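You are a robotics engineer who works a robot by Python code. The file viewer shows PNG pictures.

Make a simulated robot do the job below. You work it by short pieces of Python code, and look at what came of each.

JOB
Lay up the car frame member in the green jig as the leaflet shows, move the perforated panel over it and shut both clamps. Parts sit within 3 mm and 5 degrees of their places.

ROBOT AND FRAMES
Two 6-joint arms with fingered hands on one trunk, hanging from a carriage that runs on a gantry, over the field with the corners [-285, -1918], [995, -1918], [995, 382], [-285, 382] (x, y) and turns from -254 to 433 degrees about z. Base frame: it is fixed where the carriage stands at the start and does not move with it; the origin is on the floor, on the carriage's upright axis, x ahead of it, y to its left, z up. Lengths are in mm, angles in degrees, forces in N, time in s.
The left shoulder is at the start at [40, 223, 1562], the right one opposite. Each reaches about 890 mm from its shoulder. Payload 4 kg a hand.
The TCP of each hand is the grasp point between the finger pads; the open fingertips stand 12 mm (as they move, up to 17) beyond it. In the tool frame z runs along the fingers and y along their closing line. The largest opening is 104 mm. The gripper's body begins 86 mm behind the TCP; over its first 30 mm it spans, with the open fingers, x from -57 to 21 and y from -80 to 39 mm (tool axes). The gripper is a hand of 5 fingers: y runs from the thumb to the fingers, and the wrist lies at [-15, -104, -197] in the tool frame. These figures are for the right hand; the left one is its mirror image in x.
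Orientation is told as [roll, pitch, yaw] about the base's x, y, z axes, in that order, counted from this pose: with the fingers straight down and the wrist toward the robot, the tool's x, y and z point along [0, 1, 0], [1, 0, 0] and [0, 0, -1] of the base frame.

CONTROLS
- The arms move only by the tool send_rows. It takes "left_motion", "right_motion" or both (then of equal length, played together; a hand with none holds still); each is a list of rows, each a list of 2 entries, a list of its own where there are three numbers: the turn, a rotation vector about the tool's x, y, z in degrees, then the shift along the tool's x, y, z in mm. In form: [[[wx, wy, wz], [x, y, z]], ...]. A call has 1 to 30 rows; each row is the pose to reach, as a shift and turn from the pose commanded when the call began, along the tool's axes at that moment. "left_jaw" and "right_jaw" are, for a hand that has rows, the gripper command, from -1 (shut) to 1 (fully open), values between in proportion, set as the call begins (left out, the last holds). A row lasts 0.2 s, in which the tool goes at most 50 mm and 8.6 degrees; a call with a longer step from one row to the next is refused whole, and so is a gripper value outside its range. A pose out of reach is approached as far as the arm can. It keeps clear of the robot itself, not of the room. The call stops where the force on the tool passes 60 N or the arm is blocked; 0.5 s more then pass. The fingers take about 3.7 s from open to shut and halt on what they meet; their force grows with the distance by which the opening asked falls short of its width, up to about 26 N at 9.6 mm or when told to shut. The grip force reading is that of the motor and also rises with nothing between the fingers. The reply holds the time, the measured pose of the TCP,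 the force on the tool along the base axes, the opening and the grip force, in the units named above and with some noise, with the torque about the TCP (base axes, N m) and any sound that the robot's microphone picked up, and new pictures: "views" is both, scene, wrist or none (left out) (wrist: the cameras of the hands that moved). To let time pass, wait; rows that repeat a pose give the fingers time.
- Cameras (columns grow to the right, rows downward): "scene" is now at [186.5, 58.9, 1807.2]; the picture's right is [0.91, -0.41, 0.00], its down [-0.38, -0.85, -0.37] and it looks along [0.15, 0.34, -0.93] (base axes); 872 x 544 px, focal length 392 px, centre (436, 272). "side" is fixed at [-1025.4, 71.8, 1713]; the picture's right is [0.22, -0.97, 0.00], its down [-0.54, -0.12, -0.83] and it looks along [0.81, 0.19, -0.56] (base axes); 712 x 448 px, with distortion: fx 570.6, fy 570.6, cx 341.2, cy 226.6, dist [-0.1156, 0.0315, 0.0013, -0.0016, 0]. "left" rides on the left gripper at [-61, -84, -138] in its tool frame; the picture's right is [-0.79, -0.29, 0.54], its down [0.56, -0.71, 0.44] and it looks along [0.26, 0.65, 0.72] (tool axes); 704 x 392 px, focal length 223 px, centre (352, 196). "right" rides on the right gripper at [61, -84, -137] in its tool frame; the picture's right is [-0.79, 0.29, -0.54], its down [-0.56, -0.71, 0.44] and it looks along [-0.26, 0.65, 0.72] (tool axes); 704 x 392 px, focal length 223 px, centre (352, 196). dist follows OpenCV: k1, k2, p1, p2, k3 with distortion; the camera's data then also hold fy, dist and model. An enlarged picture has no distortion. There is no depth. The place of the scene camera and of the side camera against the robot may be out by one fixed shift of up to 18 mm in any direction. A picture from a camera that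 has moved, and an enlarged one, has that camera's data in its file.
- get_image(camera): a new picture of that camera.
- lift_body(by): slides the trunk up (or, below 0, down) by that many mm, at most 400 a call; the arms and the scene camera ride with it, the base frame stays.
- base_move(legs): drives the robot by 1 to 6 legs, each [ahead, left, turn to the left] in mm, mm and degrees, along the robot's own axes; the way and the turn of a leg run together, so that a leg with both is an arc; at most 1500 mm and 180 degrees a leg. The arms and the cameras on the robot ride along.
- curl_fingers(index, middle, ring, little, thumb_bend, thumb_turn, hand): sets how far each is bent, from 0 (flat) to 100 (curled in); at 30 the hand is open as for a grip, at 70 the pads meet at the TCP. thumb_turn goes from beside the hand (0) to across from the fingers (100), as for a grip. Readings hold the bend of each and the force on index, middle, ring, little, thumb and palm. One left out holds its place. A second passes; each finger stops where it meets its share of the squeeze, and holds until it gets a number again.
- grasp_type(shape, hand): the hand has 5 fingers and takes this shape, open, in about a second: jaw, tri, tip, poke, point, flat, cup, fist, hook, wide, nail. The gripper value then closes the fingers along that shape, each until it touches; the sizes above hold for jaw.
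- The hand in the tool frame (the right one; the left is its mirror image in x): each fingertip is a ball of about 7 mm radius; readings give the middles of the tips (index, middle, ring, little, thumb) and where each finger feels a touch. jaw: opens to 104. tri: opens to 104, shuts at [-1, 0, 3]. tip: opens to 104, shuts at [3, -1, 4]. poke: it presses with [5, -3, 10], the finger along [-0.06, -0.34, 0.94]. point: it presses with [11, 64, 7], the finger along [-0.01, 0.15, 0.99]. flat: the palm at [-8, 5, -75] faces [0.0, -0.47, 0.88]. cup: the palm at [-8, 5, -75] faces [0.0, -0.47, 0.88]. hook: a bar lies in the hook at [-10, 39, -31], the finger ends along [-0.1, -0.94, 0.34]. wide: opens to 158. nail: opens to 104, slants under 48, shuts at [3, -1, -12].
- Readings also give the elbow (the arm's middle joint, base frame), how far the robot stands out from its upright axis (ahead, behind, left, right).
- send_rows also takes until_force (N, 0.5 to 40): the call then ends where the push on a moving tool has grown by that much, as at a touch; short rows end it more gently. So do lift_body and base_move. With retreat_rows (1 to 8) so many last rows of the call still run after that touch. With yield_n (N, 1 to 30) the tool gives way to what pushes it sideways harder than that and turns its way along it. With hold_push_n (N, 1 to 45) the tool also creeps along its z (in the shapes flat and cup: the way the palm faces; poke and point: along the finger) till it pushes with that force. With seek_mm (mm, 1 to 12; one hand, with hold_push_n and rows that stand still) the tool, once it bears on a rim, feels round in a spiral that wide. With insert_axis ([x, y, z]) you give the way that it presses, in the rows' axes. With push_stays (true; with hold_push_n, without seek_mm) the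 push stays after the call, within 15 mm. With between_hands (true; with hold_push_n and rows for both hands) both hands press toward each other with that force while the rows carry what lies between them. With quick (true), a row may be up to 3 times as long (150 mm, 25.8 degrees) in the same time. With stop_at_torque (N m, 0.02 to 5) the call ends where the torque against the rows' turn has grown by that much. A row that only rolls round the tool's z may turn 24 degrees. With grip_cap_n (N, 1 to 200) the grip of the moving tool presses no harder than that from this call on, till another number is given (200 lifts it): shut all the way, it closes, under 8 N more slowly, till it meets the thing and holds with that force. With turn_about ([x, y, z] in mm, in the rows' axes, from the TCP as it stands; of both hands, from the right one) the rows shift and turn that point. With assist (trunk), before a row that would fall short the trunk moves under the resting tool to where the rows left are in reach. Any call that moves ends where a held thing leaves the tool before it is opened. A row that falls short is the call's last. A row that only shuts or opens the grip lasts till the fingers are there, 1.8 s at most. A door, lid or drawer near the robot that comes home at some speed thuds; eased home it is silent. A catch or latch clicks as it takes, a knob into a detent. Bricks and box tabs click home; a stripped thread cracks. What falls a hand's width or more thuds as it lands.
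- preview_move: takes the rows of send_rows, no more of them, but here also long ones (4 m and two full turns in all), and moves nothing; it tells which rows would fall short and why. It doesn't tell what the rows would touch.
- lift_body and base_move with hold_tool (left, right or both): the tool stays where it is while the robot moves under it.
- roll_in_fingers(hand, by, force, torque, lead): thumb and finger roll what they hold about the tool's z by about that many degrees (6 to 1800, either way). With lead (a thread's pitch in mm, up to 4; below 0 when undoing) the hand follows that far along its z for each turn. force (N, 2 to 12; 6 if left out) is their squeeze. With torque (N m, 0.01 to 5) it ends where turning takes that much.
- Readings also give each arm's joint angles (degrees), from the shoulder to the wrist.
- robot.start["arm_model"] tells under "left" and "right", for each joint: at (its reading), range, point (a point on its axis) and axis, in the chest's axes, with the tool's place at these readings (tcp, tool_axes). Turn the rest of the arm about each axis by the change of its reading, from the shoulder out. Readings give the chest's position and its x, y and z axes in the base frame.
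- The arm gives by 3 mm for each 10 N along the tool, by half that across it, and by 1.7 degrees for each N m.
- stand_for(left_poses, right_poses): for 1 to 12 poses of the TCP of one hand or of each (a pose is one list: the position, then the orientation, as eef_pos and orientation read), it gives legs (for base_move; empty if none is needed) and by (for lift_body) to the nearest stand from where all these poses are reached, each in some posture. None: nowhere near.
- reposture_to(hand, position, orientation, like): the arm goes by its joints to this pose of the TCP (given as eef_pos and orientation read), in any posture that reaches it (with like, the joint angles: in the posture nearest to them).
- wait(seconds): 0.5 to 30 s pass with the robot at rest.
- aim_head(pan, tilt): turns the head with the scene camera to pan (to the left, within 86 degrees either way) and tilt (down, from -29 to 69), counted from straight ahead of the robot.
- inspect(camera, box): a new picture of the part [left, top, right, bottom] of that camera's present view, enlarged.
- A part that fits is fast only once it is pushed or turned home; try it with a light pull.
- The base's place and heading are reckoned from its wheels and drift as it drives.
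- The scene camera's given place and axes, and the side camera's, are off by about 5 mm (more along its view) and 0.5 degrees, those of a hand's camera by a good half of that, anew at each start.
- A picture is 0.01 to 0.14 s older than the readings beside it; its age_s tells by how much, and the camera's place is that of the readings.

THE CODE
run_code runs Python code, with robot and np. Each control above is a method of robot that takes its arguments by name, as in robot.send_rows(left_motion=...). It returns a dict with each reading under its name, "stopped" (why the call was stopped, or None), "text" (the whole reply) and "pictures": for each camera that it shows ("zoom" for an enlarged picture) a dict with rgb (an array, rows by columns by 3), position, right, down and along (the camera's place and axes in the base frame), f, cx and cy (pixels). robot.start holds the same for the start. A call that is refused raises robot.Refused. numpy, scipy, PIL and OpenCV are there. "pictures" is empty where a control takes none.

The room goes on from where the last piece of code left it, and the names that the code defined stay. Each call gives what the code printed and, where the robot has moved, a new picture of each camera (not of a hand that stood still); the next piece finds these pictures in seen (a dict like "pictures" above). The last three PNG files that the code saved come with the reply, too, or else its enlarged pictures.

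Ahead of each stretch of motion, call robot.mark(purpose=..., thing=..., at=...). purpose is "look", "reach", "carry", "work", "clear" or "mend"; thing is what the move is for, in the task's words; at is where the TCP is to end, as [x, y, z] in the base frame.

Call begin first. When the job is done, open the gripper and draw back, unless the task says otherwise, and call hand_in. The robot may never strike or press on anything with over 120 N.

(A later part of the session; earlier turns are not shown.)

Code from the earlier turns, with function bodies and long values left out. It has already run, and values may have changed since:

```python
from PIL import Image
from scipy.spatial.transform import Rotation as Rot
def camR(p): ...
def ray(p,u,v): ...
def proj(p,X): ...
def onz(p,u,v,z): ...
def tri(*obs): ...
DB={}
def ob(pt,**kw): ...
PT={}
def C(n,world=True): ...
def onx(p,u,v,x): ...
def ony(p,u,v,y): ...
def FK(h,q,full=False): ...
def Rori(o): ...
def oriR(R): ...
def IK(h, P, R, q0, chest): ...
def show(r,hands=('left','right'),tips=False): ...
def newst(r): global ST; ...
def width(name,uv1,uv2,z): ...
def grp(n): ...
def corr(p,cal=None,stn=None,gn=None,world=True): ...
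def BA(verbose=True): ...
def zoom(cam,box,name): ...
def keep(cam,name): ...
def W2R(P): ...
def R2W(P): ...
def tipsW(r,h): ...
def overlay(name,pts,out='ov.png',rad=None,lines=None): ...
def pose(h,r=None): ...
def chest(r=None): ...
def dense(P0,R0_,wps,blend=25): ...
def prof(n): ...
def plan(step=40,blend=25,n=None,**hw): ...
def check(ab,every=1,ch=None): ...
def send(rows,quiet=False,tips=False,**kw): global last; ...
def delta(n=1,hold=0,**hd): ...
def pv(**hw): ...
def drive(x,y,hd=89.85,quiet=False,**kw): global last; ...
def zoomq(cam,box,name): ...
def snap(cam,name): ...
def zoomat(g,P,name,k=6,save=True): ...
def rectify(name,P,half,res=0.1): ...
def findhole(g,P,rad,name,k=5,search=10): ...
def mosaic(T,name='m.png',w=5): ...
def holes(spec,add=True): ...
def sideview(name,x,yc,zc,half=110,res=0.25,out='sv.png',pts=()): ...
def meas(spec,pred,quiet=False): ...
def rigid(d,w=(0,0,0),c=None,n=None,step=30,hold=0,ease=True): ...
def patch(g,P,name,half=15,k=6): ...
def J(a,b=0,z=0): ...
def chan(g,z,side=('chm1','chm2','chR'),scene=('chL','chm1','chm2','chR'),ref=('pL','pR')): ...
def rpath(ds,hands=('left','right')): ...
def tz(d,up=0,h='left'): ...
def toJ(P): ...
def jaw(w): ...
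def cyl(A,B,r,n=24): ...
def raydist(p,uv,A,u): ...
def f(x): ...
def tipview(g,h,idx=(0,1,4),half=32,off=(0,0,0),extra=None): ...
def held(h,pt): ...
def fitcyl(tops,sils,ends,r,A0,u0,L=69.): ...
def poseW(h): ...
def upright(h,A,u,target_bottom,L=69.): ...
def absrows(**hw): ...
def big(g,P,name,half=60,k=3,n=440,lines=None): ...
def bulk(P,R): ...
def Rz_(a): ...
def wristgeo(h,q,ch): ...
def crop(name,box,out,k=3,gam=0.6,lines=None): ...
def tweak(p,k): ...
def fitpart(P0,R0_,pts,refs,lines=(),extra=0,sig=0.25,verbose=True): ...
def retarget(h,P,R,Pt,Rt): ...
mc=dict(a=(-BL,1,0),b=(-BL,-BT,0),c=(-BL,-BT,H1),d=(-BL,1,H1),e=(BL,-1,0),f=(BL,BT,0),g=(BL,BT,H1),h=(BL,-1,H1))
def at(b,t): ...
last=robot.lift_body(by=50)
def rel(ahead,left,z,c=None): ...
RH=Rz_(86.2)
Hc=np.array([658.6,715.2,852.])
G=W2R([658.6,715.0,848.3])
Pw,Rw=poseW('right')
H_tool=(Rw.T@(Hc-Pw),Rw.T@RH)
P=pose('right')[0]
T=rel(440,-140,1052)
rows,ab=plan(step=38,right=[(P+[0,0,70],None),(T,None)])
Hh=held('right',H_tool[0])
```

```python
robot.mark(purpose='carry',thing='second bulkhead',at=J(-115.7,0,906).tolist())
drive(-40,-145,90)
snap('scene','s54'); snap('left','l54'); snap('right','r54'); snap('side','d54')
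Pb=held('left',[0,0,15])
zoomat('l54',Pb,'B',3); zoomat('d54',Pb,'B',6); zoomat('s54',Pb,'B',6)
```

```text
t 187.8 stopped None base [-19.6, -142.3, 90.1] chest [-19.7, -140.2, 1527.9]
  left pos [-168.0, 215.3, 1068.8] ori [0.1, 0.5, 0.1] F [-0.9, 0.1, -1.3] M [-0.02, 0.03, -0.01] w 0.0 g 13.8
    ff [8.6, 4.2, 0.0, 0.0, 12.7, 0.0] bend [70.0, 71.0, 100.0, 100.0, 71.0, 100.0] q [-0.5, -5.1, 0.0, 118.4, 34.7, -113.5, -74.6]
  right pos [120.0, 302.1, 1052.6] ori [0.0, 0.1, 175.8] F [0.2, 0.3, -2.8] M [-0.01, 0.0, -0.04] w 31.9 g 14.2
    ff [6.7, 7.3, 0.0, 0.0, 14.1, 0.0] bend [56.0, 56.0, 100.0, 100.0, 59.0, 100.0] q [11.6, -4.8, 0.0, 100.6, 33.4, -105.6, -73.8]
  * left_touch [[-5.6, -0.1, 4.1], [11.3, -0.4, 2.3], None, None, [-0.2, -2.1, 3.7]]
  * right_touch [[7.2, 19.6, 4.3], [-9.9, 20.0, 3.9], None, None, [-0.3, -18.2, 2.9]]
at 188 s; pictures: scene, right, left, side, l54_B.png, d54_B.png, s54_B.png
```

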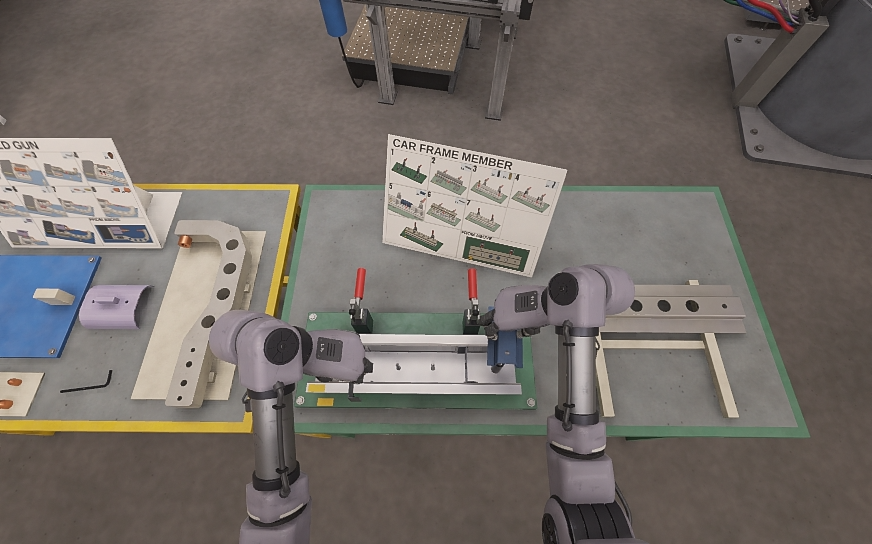

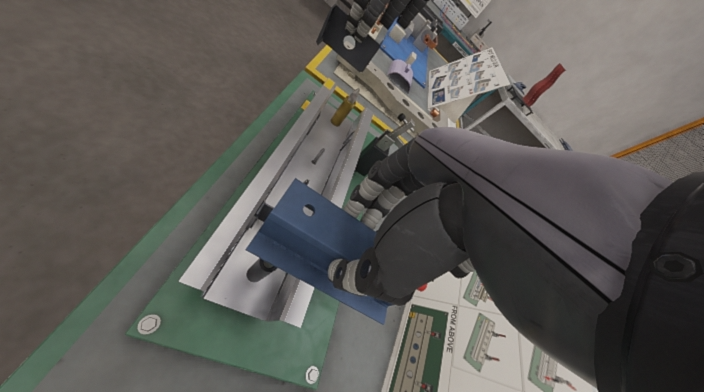

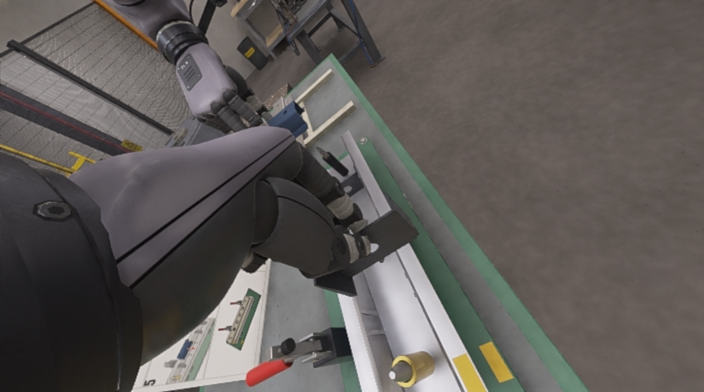

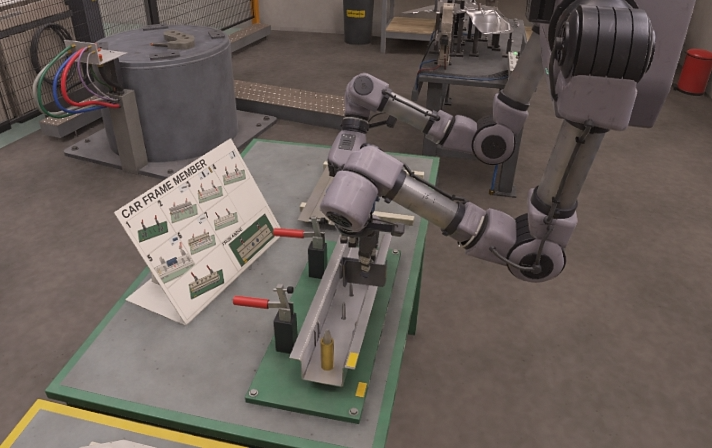

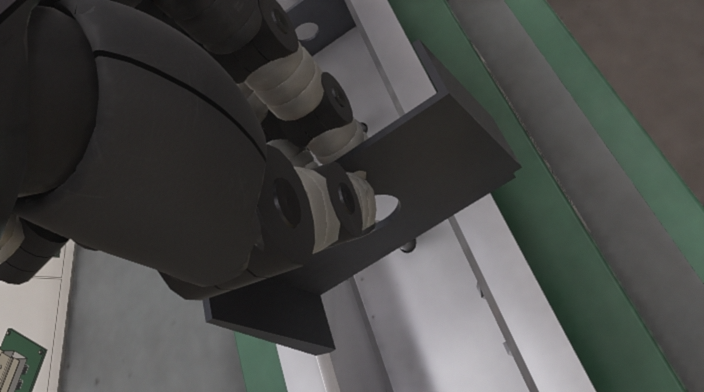

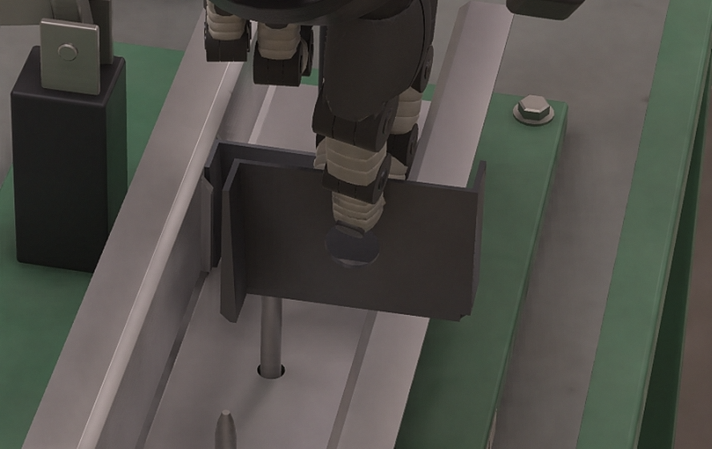

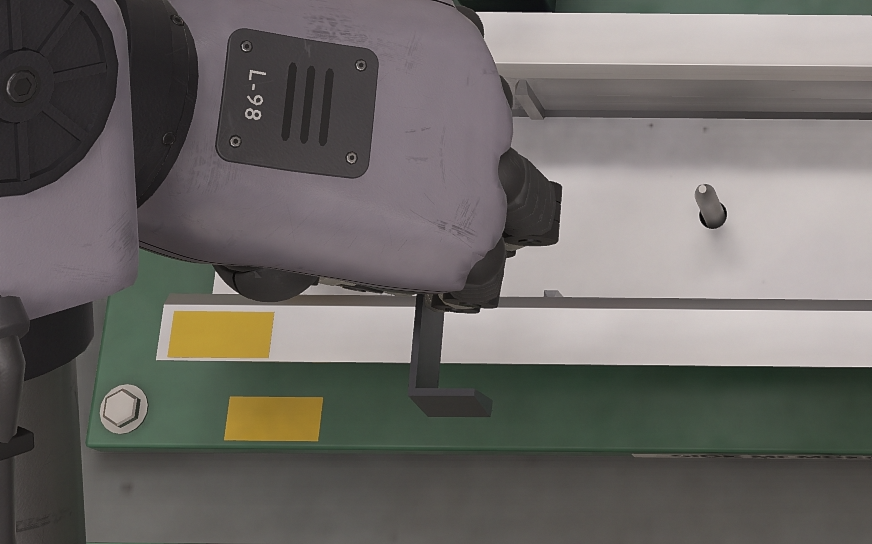

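```python
print({k:np.round(toJ(v),1).tolist() for k,v in PT.items() if abs(v[0]+64)<300 and abs(v[1]-271)<200})
pts=[('l54_B',(448,92),mc['a']),('l54_B',(417,41),mc['b']),('l54_B',(521,166),mc['d']),('l54_B',(206,321),mc['f']),('l54_B',(317,355),mc['g']),
('d54_B',(478,192),mc['a']),('d54_B',(486,161),mc['b']),('d54_B',(469,314),mc['d']),('d54_B',(223,188),mc['f']),('d54_B',(221,316),mc['g']),('d54_B',(233,158),mc['e']),
('s54_B',(409,395),mc['a']),('s54_B',(481,396),mc['b']),('s54_B',(491,417),mc['c']),('s54_B',(428,416),mc['d'])]
refs=[('s54_B',(702,189),J(-40,0,908.7)),('d54_B',(225.5,411.5),J(-40,0,908.7))]
print(toJ(onz(C('s54_B'),702,189,908.7)),toJ(onx(C('d54_B'),225.5,411.5,J(-40,0,0)[0])))
Pf,Rf,ex,K=fitpart(held('left',[0,0,-6]),Rz_(90),pts,refs)
print('rot err',np.degrees(Rot.from_matrix(Rf@Rz_(90).T).as_rotvec()))
Pw,Rw=poseW('left'); print('in tool',Rw.T@(Pf-Pw))
zoomat('l54',J(-115.7,0,900),'slot',3); zoomat('r54',J(-115.7,0,900),'slot',6); zoomat('d54',J(-115.7,0,900),'slot',6)
for g in('l54','r54','d54'): overlay(g+'_slot',[],g+'_slot.png',lines=bulk(J(-115.7,0,912.5),Rz_(90))[:1])
```

```text
{'pinR': [185.1, 0.0, 962.7], 'pinm2': [40.0, 0.1, 908.7], 'pinm1': [-39.9, 0.3, 908.6], 'boltFR': [266.4, -71.1, 842.2], 'boltBR': [266.1, 130.9, 842.1], 'blkR_FL': [170.4, -35.7, 860.9], 'blkR_BL': [170.5, 36.0, 860.2], 'blkR_BR': [199.9, 35.9, 859.3], 'pinL': [-185.1, 0.0, 962.9], 'boltFL': [-265.7, -70.5, 842.0], 'boltBL': [-265.7, 131.6, 842.1], 'jBL': [-230.8, 63.8, 917.4], 'jBR': [230.4, 64.4, 917.1]}
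[-39.91   0.75 908.7 ] [-40.     0.54 909.08]
res [0.24, 0.38, 0.36, 0.35, 0.16, 0.25, 0.26, 0.38, 0.46, 0.95, 0.62, 0.4, 1.42, 0.23, 0.26, 0.3, 0.5]
J [-104.09  -55.61 1072.96] ex [] sd [0.33 0.17 0.3  0.18 0.29 0.25] {'d54': array([-0.  ,  0.  , -0.  , -0.01, -0.1 , -0.03]), 'l54': array([-0.03, -0.  ,  0.08,  1.34,  0.45, -0.6 ]), 's54': array([-0.01,  0.  ,  0.  , -0.2 , -0.33, -0.04])}
rot err [-0.28  4.93  1.24]
in tool [ 0.33  0.06 -4.16]
at 188 s; pictures: l54_slot.png, r54_slot.png, d54_slot.png
```

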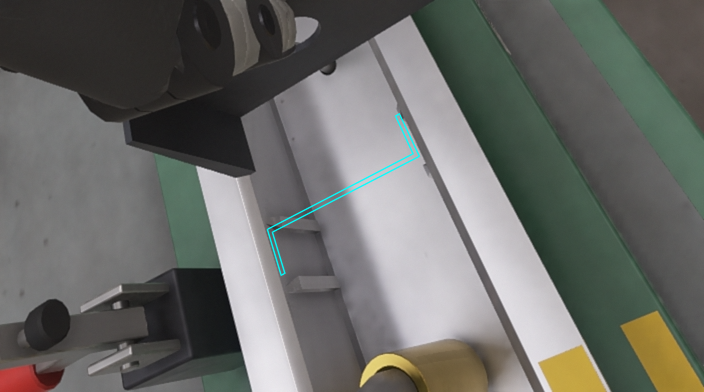

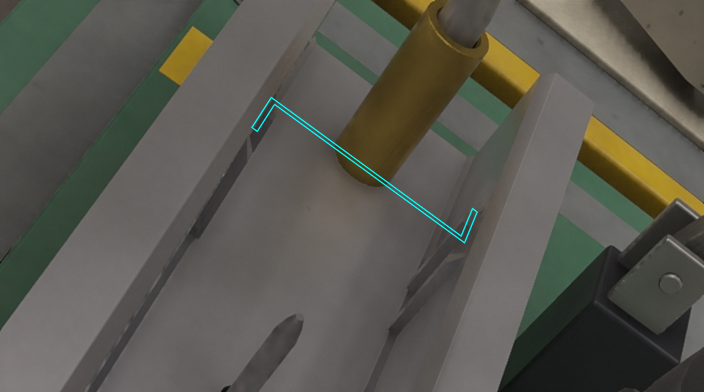

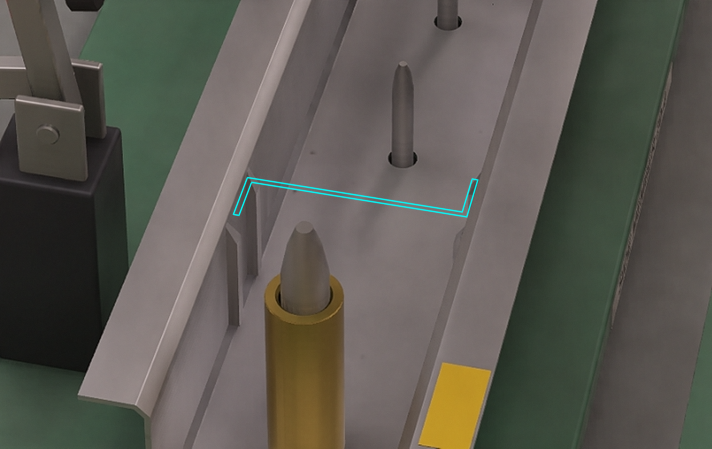

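```python
B_tool=(Rw.T@(Pf-Pw),Rw.T@Rf)
Pt,Rt=retarget('left',Pf,Rf,J(-115.7,0,972),Rz_(90)); print(Pt,oriR(Rt))
rows,ab=plan(step=30,left=[(Pt+[0,-3,45],oriR(Rt)),(Pt,oriR(Rt))]); check(ab,3)
print(robot.preview_move(**rows)['text'][:30])
send(rows,tips=True)
def partW(h,T):
    Pw,Rw=poseW(h); return Pw+Rw@T[0],Rw@T[1]
Pp,Rp=partW('left',B_tool); print(toJ(Pp),np.degrees(Rot.from_matrix(Rp@Rz_(90).T).as_rotvec()))
snap('scene','s55'); snap('left','l55'); snap('right','r55'); snap('side','d55')
Pb=Pp-[0,0,35]
zoomat('s55',Pb+[20,0,0],'B',6,save=False); zoomat('l55',Pb,'B',3); zoomat('d55',Pb,'B',6); zoomat('r55',Pb,'B',5)
```

```text
[-179.26  270.93  967.84] [ 0.42 -4.43 -1.15]
left 0 [-171.  227. 1056.] [   1.   -3.    0.  115.   37. -111.  -75.] 0.0
left 3 [-179.  270.  985.] [  7.   1.   0.  94.  43. -98. -84.] 0.0
left 4 [-179.  271.  968.] [  7.   1.   0.  90.  43. -96. -87.] 0.0
every row is in reach
left fin
t 189.2 stopped None base [-19.8, -142.6, 90.1] chest [-20.1, -140.6, 1527.9]
  left pos [-177.8, 270.4, 968.0] ori [0.4, -4.5, -1.2] F [-0.2, 0.1, -2.0] M [-0.02, -0.01, 0.02] w 0.0 g 14.5
    ff [8.4, 4.5, 0.0, 0.0, 12.8, 0.0] bend [70.0, 71.0, 100.0, 100.0, 71.0, 100.0] q [7.2, 1.0, 0.0, 89.7, 42.7, -95.7, -86.6]
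    tips [[-5.9, 5.3, 4.0], [9.8, 5.1, 3.9], [26.7, -4.5, -65.0], [43.2, -7.1, -70.8], [0.1, -7.1, 3.6]]
  * left_touch [[-5.5, 0.2, 3.1], [9.7, -0.2, 2.9], None, None, [0.0, -2.3, 3.4]]
  * right_touch [[7.9, 20.4, 3.3], [-9.9, 19.1, 3.8], None, None, [0.7, -17.8, 2.3]]
  * left joints allow a turn about the tool's z of [40.0, -70.0]
[-114.25   -0.52  972.16] [-0.03 -0.07 -0.05]
at 189 s; pictures: scene, left, side, l55_B.png, d55_B.png, r55_B.png
```

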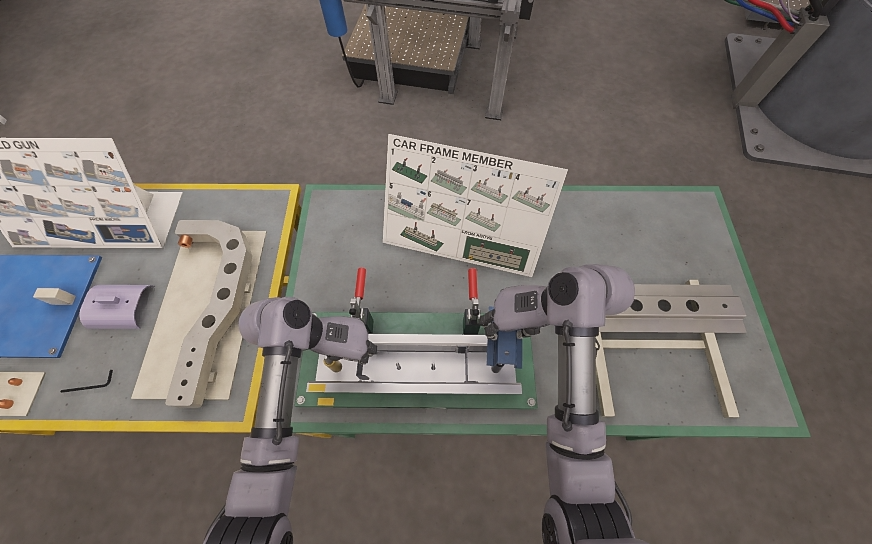

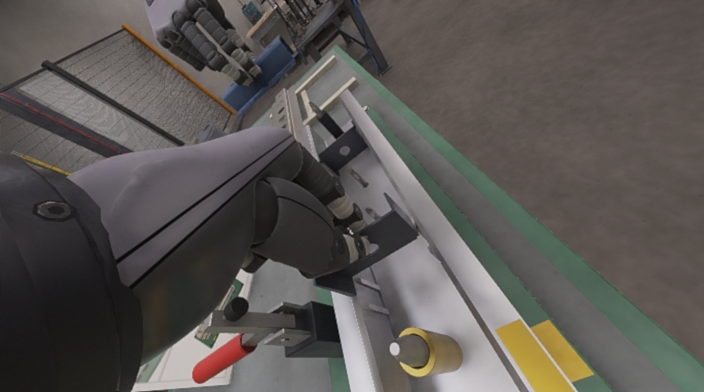

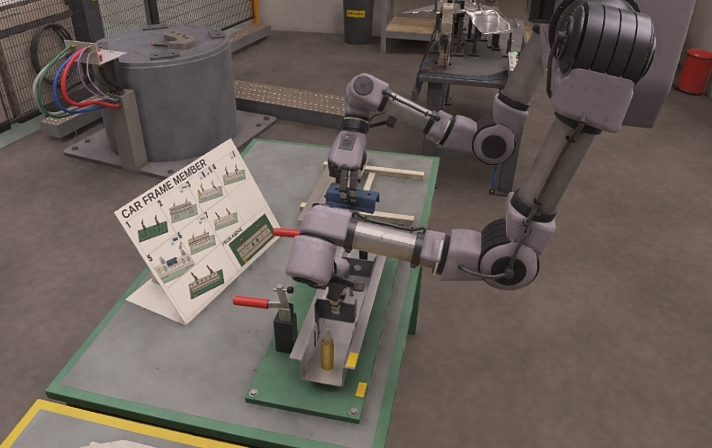

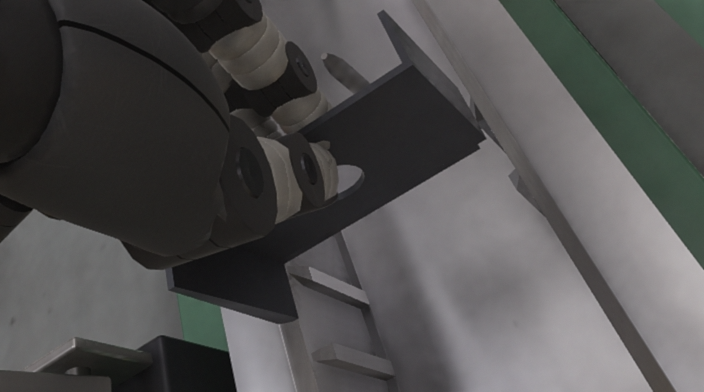

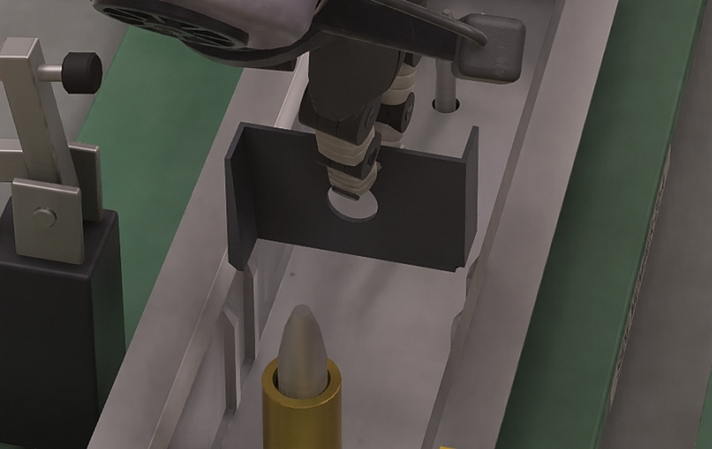

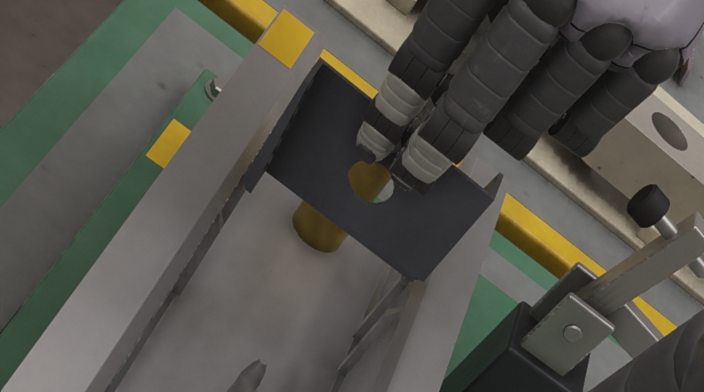

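```python
Image.fromarray(DB['s55_B']['rgb']).save('s55_B.png')
crop('d55_B',[200,105,360,345],'c1.png',4); crop('d55_B',[390,105,550,345],'c2.png',4)
Image.fromarray(np.hstack([np.array(Image.open('c1.png')),np.array(Image.open('c2.png'))])).save('c12.png')
Image.fromarray(DB['s55_B']['rgb']).save('s55_B.png')
zoomat('l55',J(-150,0,930),'B2',2.2)
```

```text
Traceback (most recent call last):
  File "code109", line 3, in <module>
    Image.fromarray(np.hstack([np.array(Image.open('c1.png')),np.array(Image.open('c2.png'))])).save('c12.png')
                                        ~~~~~~~~~~^^^^^^^^^^
FileNotFoundError: [Errno 2] No such file or directory: 'c1.png'
at 189 s; pictures: s55_B.png, c1.png.png, c2.png.png
```

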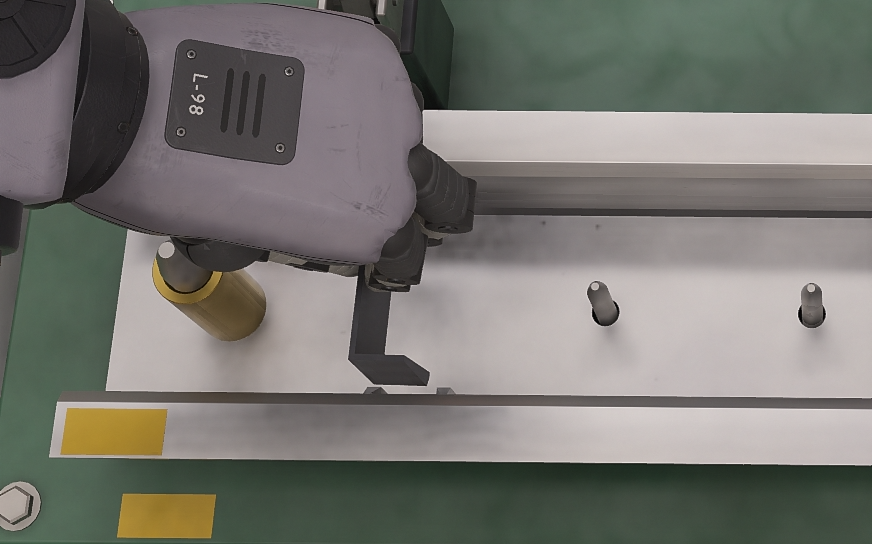

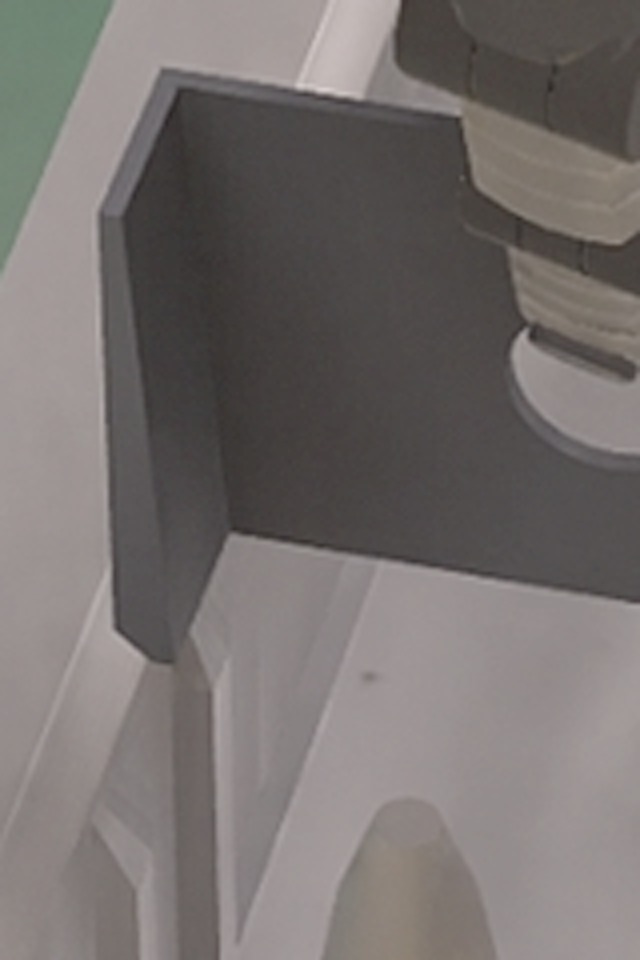

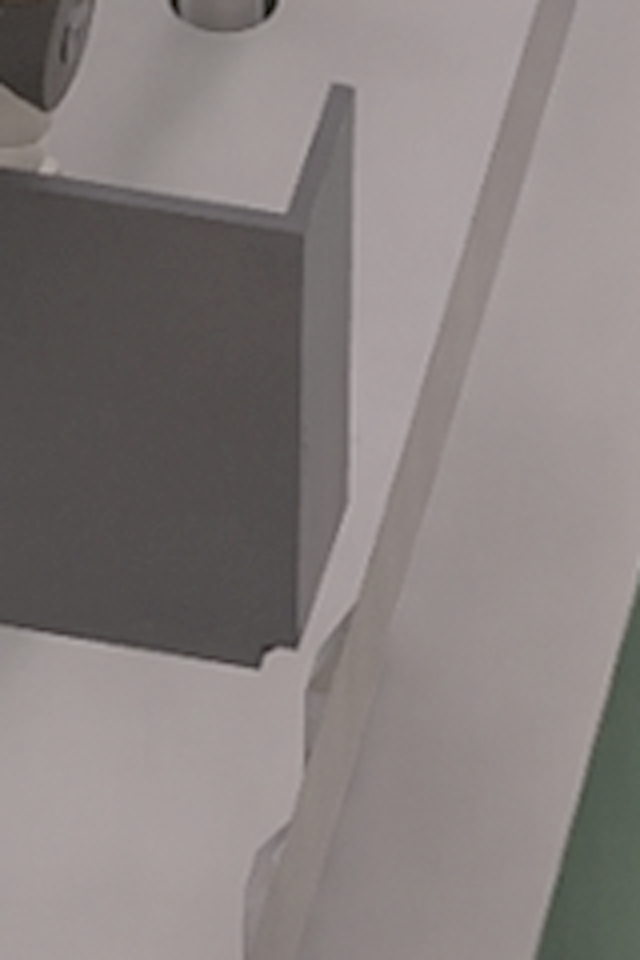

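```python
pts=[('l55_B',(413,64),mc['a']),('l55_B',(383,10),mc['b']),('l55_B',(485,138),mc['d']),('l55_B',(169,290),mc['f']),('l55_B',(279,324),mc['g']),
('d55_B',(465.6,162.9),mc['a']),('d55_B',(478.4,126.4),mc['b']),('d55_B',(476.9,230.9),mc['c']),('d55_B',(464.1,266.9),mc['d']),('d55_B',(224.6,157.6),mc['f']),('d55_B',(228.1,261.4),mc['g']),('d55_B',(240.1,121.6),mc['e']),
('s55_B',(348.3,358),mc['a']),('s55_B',(428,386),mc['c']),('s55_B',(374,384),mc['d'])]
refs=[('s55_B',(595,286),PT['pinm1']),('s55_B',(811,288),PT['pinm2']),('s55_B',(166.5,249.5),PT['pinL']),('d55_B',(301.6,310.1),PT['pinL']),('l55_B',(324.5,56),PT['pinm1'])]
Pf,Rf,ex,K=fitpart(Pp,Rp,pts,refs)
print('rot err',np.degrees(Rot.from_matrix(Rf@Rz_(90).T).as_rotvec()))
for k in 'cdgh': print(k,toJ(Pf+Rf@np.array(mc[k])))
s=tweak(C('s55_B'),K['s55'])
for uv in((364,393),(386,393),(436,394),(456,394),(368,387),(381,387),(438,388),(451,388)): print(uv,toJ(onz(s,*uv,905)))
print('front wall',toJ(onz(s,300,392.5,913.3)),toJ(onz(s,600,395.5,913.3)),'back wall',toJ(onz(s,600,177.5,913.3)))
print('flange edges',toJ(onz(s,300,460,917.5)),toJ(onz(s,600,111.5,917.5)))
```

```text
res [0.22, 0.08, 0.33, 0.15, 0.15, 0.06, 0.16, 0.44, 0.06, 0.2, 0.36, 0.21, 0.25, 0.52, 0.18, 0.15, 0.08, 0.23, 0.32, 0.14]
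J [-113.83    0.52  973.06] ex [] sd [0.24 0.16 0.26 0.18 0.23 0.21] {'d55': array([ 0.  ,  0.  , -0.  ,  0.05, -0.06,  0.03]), 'l55': array([ 0.01, -0.  ,  0.1 ,  0.15,  1.11, -1.3 ]), 's55': array([-0.01, -0.  , -0.  , -0.24, -0.58, -0.03])}
rot err [-0.13 -0.41 -1.1 ]
c [-96.39 -39.12 926.28]
d [-115.24  -38.76  926.14]
g [-130.6    39.94  925.85]
h [-111.75   39.59  925.99]
(364, 393) [-122.83  -38.51  905.  ]
(386, 393) [-114.79  -38.44  905.  ]
(436, 394) [-96.49 -38.65 905.  ]
(456, 394) [-89.19 -38.59 905.  ]
(368, 387) [-121.57  -36.35  905.  ]
(381, 387) [-116.81  -36.32  905.  ]
(438, 388) [-95.93 -36.5  905.  ]
(451, 388) [-91.18 -36.46 905.  ]
front wall [-144.37  -39.91  913.3 ] [-35.74 -40.09 913.3 ] back wall [-39.77  39.91 913.3 ]
flange edges [-140.96  -64.06  917.5 ] [-40.6  64.2 917.5]
at 189 s; pictures: none, as the robot has not moved
```

```python
l=tweak(C('l55_B'),K['l55'])
for uv in((309,266),(309,277),(367,291),(369,303),(333,342),(334,358),(391,361),(394,375)): print(uv,toJ(ony(l,*uv,J(0,36,0)[1])))
s4=tweak(C('s54_B'),K['s55'])
for uv in((517,93),(528,93),(532,119),(543,119)): print(uv,toJ(ony(s4,*uv,J(0,36,0)[1])))
for uv in((368,387),(381,387),(438,388),(451,388)): print(uv,toJ(ony(s,*uv,J(0,-36,0)[1])))
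```

```text
(309, 266) [-108.72   35.97  903.81]
(309, 277) [-113.27   35.97  906.24]
(367, 291) [-108.24   35.97  863.2 ]
(369, 303) [-113.42   35.97  865.43]
(333, 342) [-134.11   35.96  903.7 ]
(334, 358) [-139.33   35.96  906.3 ]
(391, 361) [-134.23   35.96  864.81]
(394, 375) [-139.15   35.96  866.61]
(517, 93) [-112.11   35.97  906.96]
(528, 93) [-107.93   35.97  907.08]
(532, 119) [-112.96   35.97  866.26]
(543, 119) [-108.61   35.97  866.39]
(368, 387) [-121.93  -36.04  903.14]
(381, 387) [-117.13  -36.04  903.36]
(438, 388) [-96.4  -36.03 902.22]
(451, 388) [-91.6  -36.03 902.44]
at 189 s; pictures: none, as the robot has not moved
```

```python
Pw,Rw=poseW('left'); B_tool=(Rw.T@(Pf-Pw),Rw.T@Rf)
wp=[retarget('left',Pf,Rf,J(-115.0,0.1,z),Rz_(90)) for z in(969,962,950,938,926,916,910.5)]
send(absrows(left=wp),tips=True,until_force=4)
Pp,Rp=partW('left',B_tool); print(toJ(Pp),np.degrees(Rot.from_matrix(Rp@Rz_(90).T).as_rotvec()))
snap('scene','s56'); snap('left','l56'); snap('right','r56'); snap('side','d56')
Pb=Pp-[0,0,25]
zoomat('s56',Pb+[20,0,0],'B',6); zoomat('l56',Pb,'B',3); zoomat('d56',Pb,'B',6)
```

```text
t 192.5 stopped stopped in row 7 (left hand): the force on the tool changed by as much as was asked; the commanded pose now lies on the row's line, as far along as the tool got base [-19.8, -142.6, 90.1] chest [-19.9, -140.6, 1527.9]
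  left pos [-180.9, 270.3, 908.5] ori [0.5, -4.0, -0.2] F [3.2, -1.3, 1.3] M [0.02, 0.0, -0.02] w 0.0 g 14.3
    ff [9.4, 5.5, 0.1, 0.0, 12.2, 0.0] bend [70.0, 70.0, 100.0, 100.0, 71.0, 100.0] q [9.1, 0.9, 0.0, 76.3, 42.0, -86.5, -93.7]
    tips [[-5.9, 5.3, 4.0], [9.8, 5.1, 3.9], [26.7, -4.5, -65.0], [43.2, -7.1, -70.8], [0.1, -7.1, 3.6]]
  * left_touch [[-6.1, 0.8, 4.3], [9.8, 0.9, 2.7], None, None, [0.6, -0.2, 3.0]]
  * right_touch [[7.7, 20.4, 4.4], [-9.5, 19.6, 4.1], None, None, [0.4, -17.2, 3.2]]
  * left joints allow a turn about the tool's z of [90.0, -70.0]
  * stopped in row 7 (left hand) the force on the tool changed by as much as was asked; the commanded pose now lies on the row's line, as far along as the tool got
[-116.91    0.42  913.56] [-0.02  0.09 -0.1 ]
at 193 s; pictures: scene, left, side, s56_B.png, l56_B.png, d56_B.png
```

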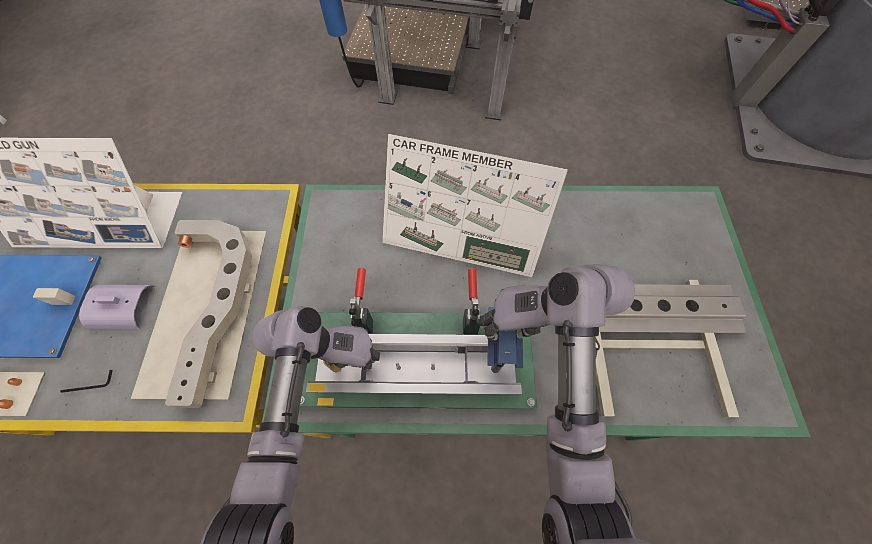

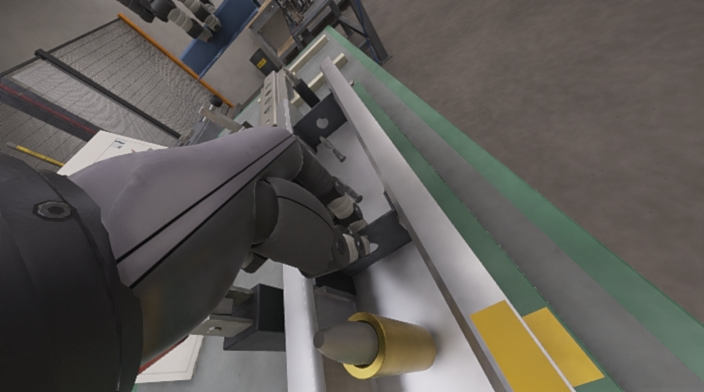

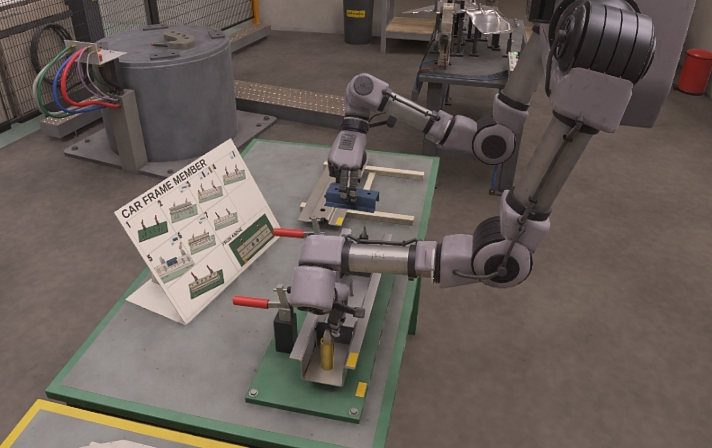

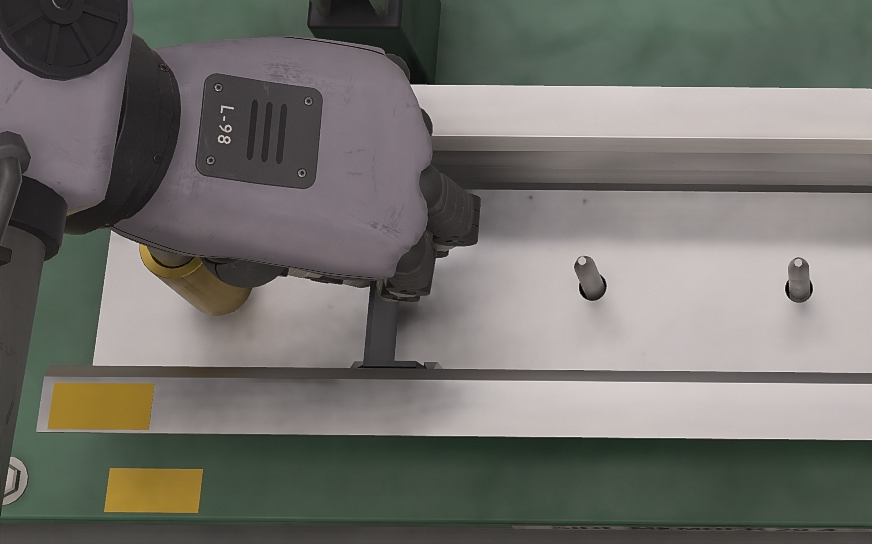

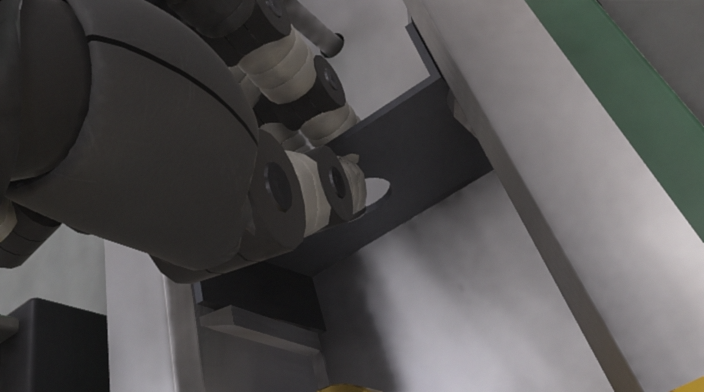

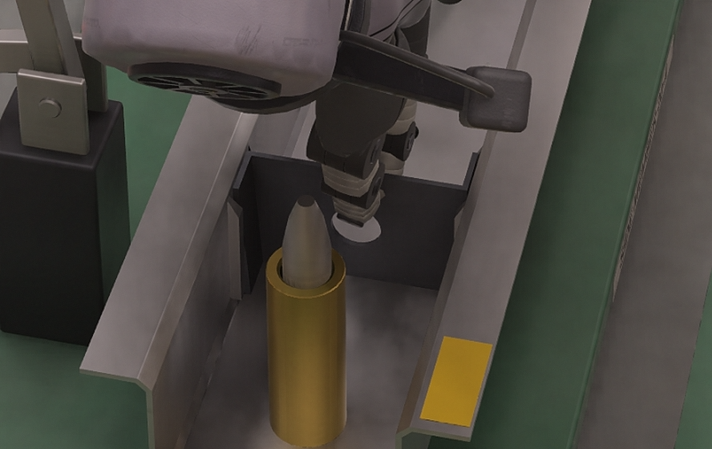

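```python
P=pose('left')[0]
robot.mark(purpose='clear',thing='second bulkhead',at=(P+[0,-5,100]).tolist())
send(delta(n=1,hold=1,left=[1.2,0,0]),left_jaw=jaw(18),quiet=True); print(last['left_grip_width'],last['left_finger forces'],last['left_ft_force'])
P=pose('left')[0]
Hp,HR=partW('right',H_tool)
Pt,Rt=retarget('right',Hp,HR,rel(475,-216,1058),Rz_(0)); print(Pt,oriR(Rt))
rows,ab=plan(step=38,n=14,left=[(P+[0,0,40],None),(P+[0,-8,102],[0,0,0])],right=[(Pt,oriR(Rt))]); check(ab,3)
print(robot.preview_move(**rows)['text'][:300])
print(max(np.linalg.norm(np.diff(np.array([[0,0,0]]+[r[0] for r in rows['right_motion']]),axis=0),axis=1)))
```

```text
2.0 [0.0, 0.0, 0.0, 0.0, 0.0, 0.0] [0.2, 0.4, -1.2]
[ 194.99  333.8  1052.  ] [ 0.   0.1 89.9]
left 0 [-180.  270.  912.] [  9.   1.   0.  78.  42. -87. -93.] 0.0
left 3 [-180.  270.  935.] [  7.   1.   0.  84.  42. -91. -90.] 0.0
left 6 [-180.  269.  960.] [  6.   1.   0.  89.  41. -94. -87.] 0.0
left 9 [-180.  265.  984.] [  6.  -0.   0.  95.  39. -98. -83.] 0.0
left 12 [-180.  263. 1007.] [   5.   -1.    0.  100.   37. -102.  -81.] 0.0
left 13 [-180.  262. 1011.] [   5.   -1.    0.  101.   37. -103.  -80.] 0.0
right 0 [ 121.  302. 1053.] [  11.   -5.    0.  102.   33. -104.  -72.] 0.0
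right 3 [ 138.  309. 1053.] [  6.  -3.   0. 107.  29. -94. -57.] 0.0
right 6 [ 157.  317. 1053.] [  3.  -4.   0. 110.  20. -84. -41.] 0.0
right 9 [ 175.  325. 1052.] [  0.  -7.   0. 110.   7. -76. -24.] 0.0
right 12 [ 193.  333. 1052.] [ -0. -11.   0. 108.  -8. -71.  -6.] 0.0
right 13 [ 195.  334. 1052.] [ -0. -11.   0. 107. -10. -70.  -3.] 0.0
every row is in reach
left fingertips at the last pose, as now bent (base frame): [[-168.0, 255.0, 1005.0], [-168.0, 272.0, 1005.0], [-187.0, 289.0, 1072.0], [-189.0, 304.0, 1077.0], [-196.0, 262.0, 1006.0]]
right fingertips at the last pose, as now bent (base frame): [[187.0, 358.0, 1048.0], [205.0
6.927419354838733
at 194 s; pictures: scene, left, side
```

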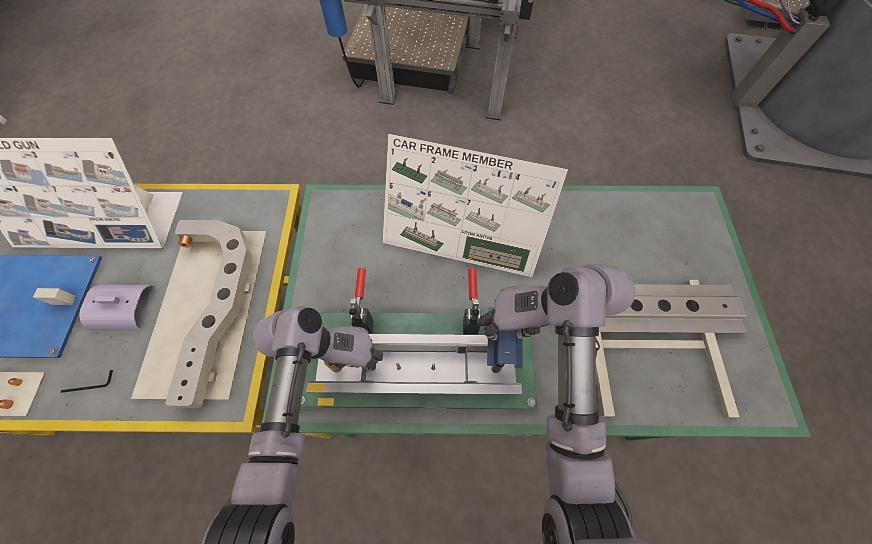

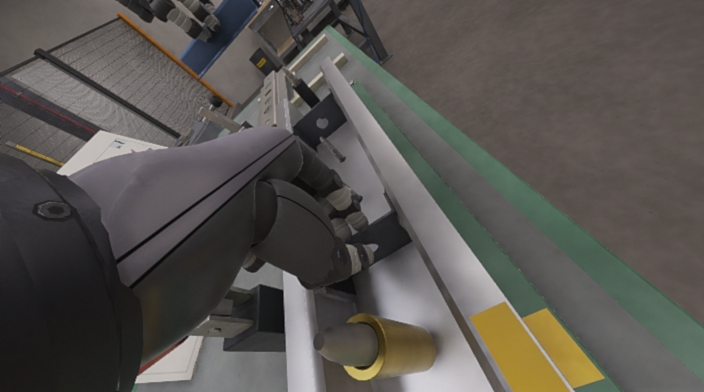

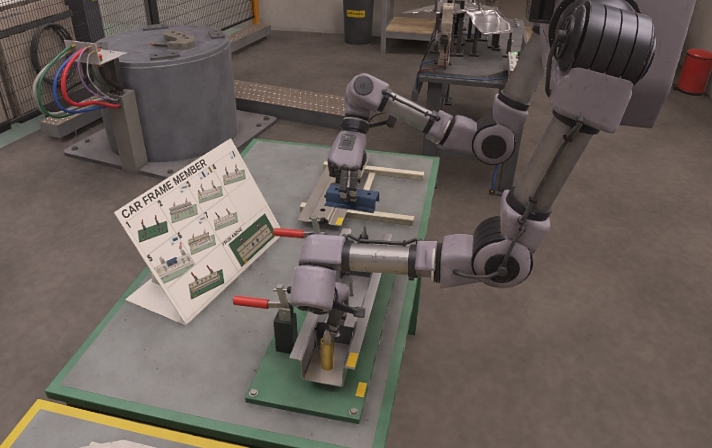

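```python
Pt,Rt=retarget('right',Hp,HR,rel(472,-225,1056),Rz_(-2))
rows,ab=plan(step=38,n=13,left=[(P+[0,0,40],None),(P+[0,-6,102],[0,0,0])],right=[(Pt,oriR(Rt))])
t=robot.preview_move(**rows)['text']; print(t[:100]); assert t.startswith('every')
send(rows,quiet=True)
robot.mark(purpose='carry',thing='blue hat section',at=J(0,0,908).tolist())
drive(-272,-209,92)
snap('scene','s57'); snap('left','l57'); snap('right','r57'); snap('side','d57')
Hp,HR=partW('right',H_tool); print(toJ(Hp),np.degrees(Rot.from_matrix(HR).as_rotvec()))
zoomat('s57',Hp-[0,0,20],'H',5); zoomat('d57',Hp-[0,0,20],'H',6); zoomat('r57',Hp,'H',2)
```

```text
every row is in reach
left fingertips at the last pose, as now bent (base frame): [[-168.0, 257.0, 1
t 198.8 stopped None base [-272.6, -212.0, 91.7] chest [-276.0, -210.6, 1528.8]
  left pos [-449.3, 188.8, 1008.8] ori [0.0, -0.1, 1.9] F [0.2, -0.7, -0.4] M [0.05, 0.02, 0.02] w 17.5 g 0.1
    ff [0.0, 0.0, 0.1, 0.0, 0.0, 0.0] bend [63.0, 63.0, 95.0, 96.0, 63.0, 100.0] q [5.8, -1.4, 0.0, 100.0, 36.8, -102.7, -80.7]
  right pos [-66.8, 268.6, 1048.0] ori [-0.1, -0.1, 90.1] F [0.0, -0.4, -3.0] M [-0.02, 0.0, 0.01] w 32.2 g 14.3
    ff [7.0, 7.0, 0.0, 0.0, 13.9, 0.0] bend [57.0, 56.0, 100.0, 100.0, 59.0, 100.0] q [-0.7, -9.9, 0.0, 107.3, -9.6, -69.2, -1.1]
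  * right_touch [[8.0, 19.5, 4.4], [-9.8, 20.0, 3.9], None, None, [-1.1, -18.2, 3.1]]
[  -2.37   -1.7  1054.  ] [ 0.2 -0.1  0.2]
at 199 s; pictures: scene, right, left, side, s57_H.png, d57_H.png, r57_H.png
```

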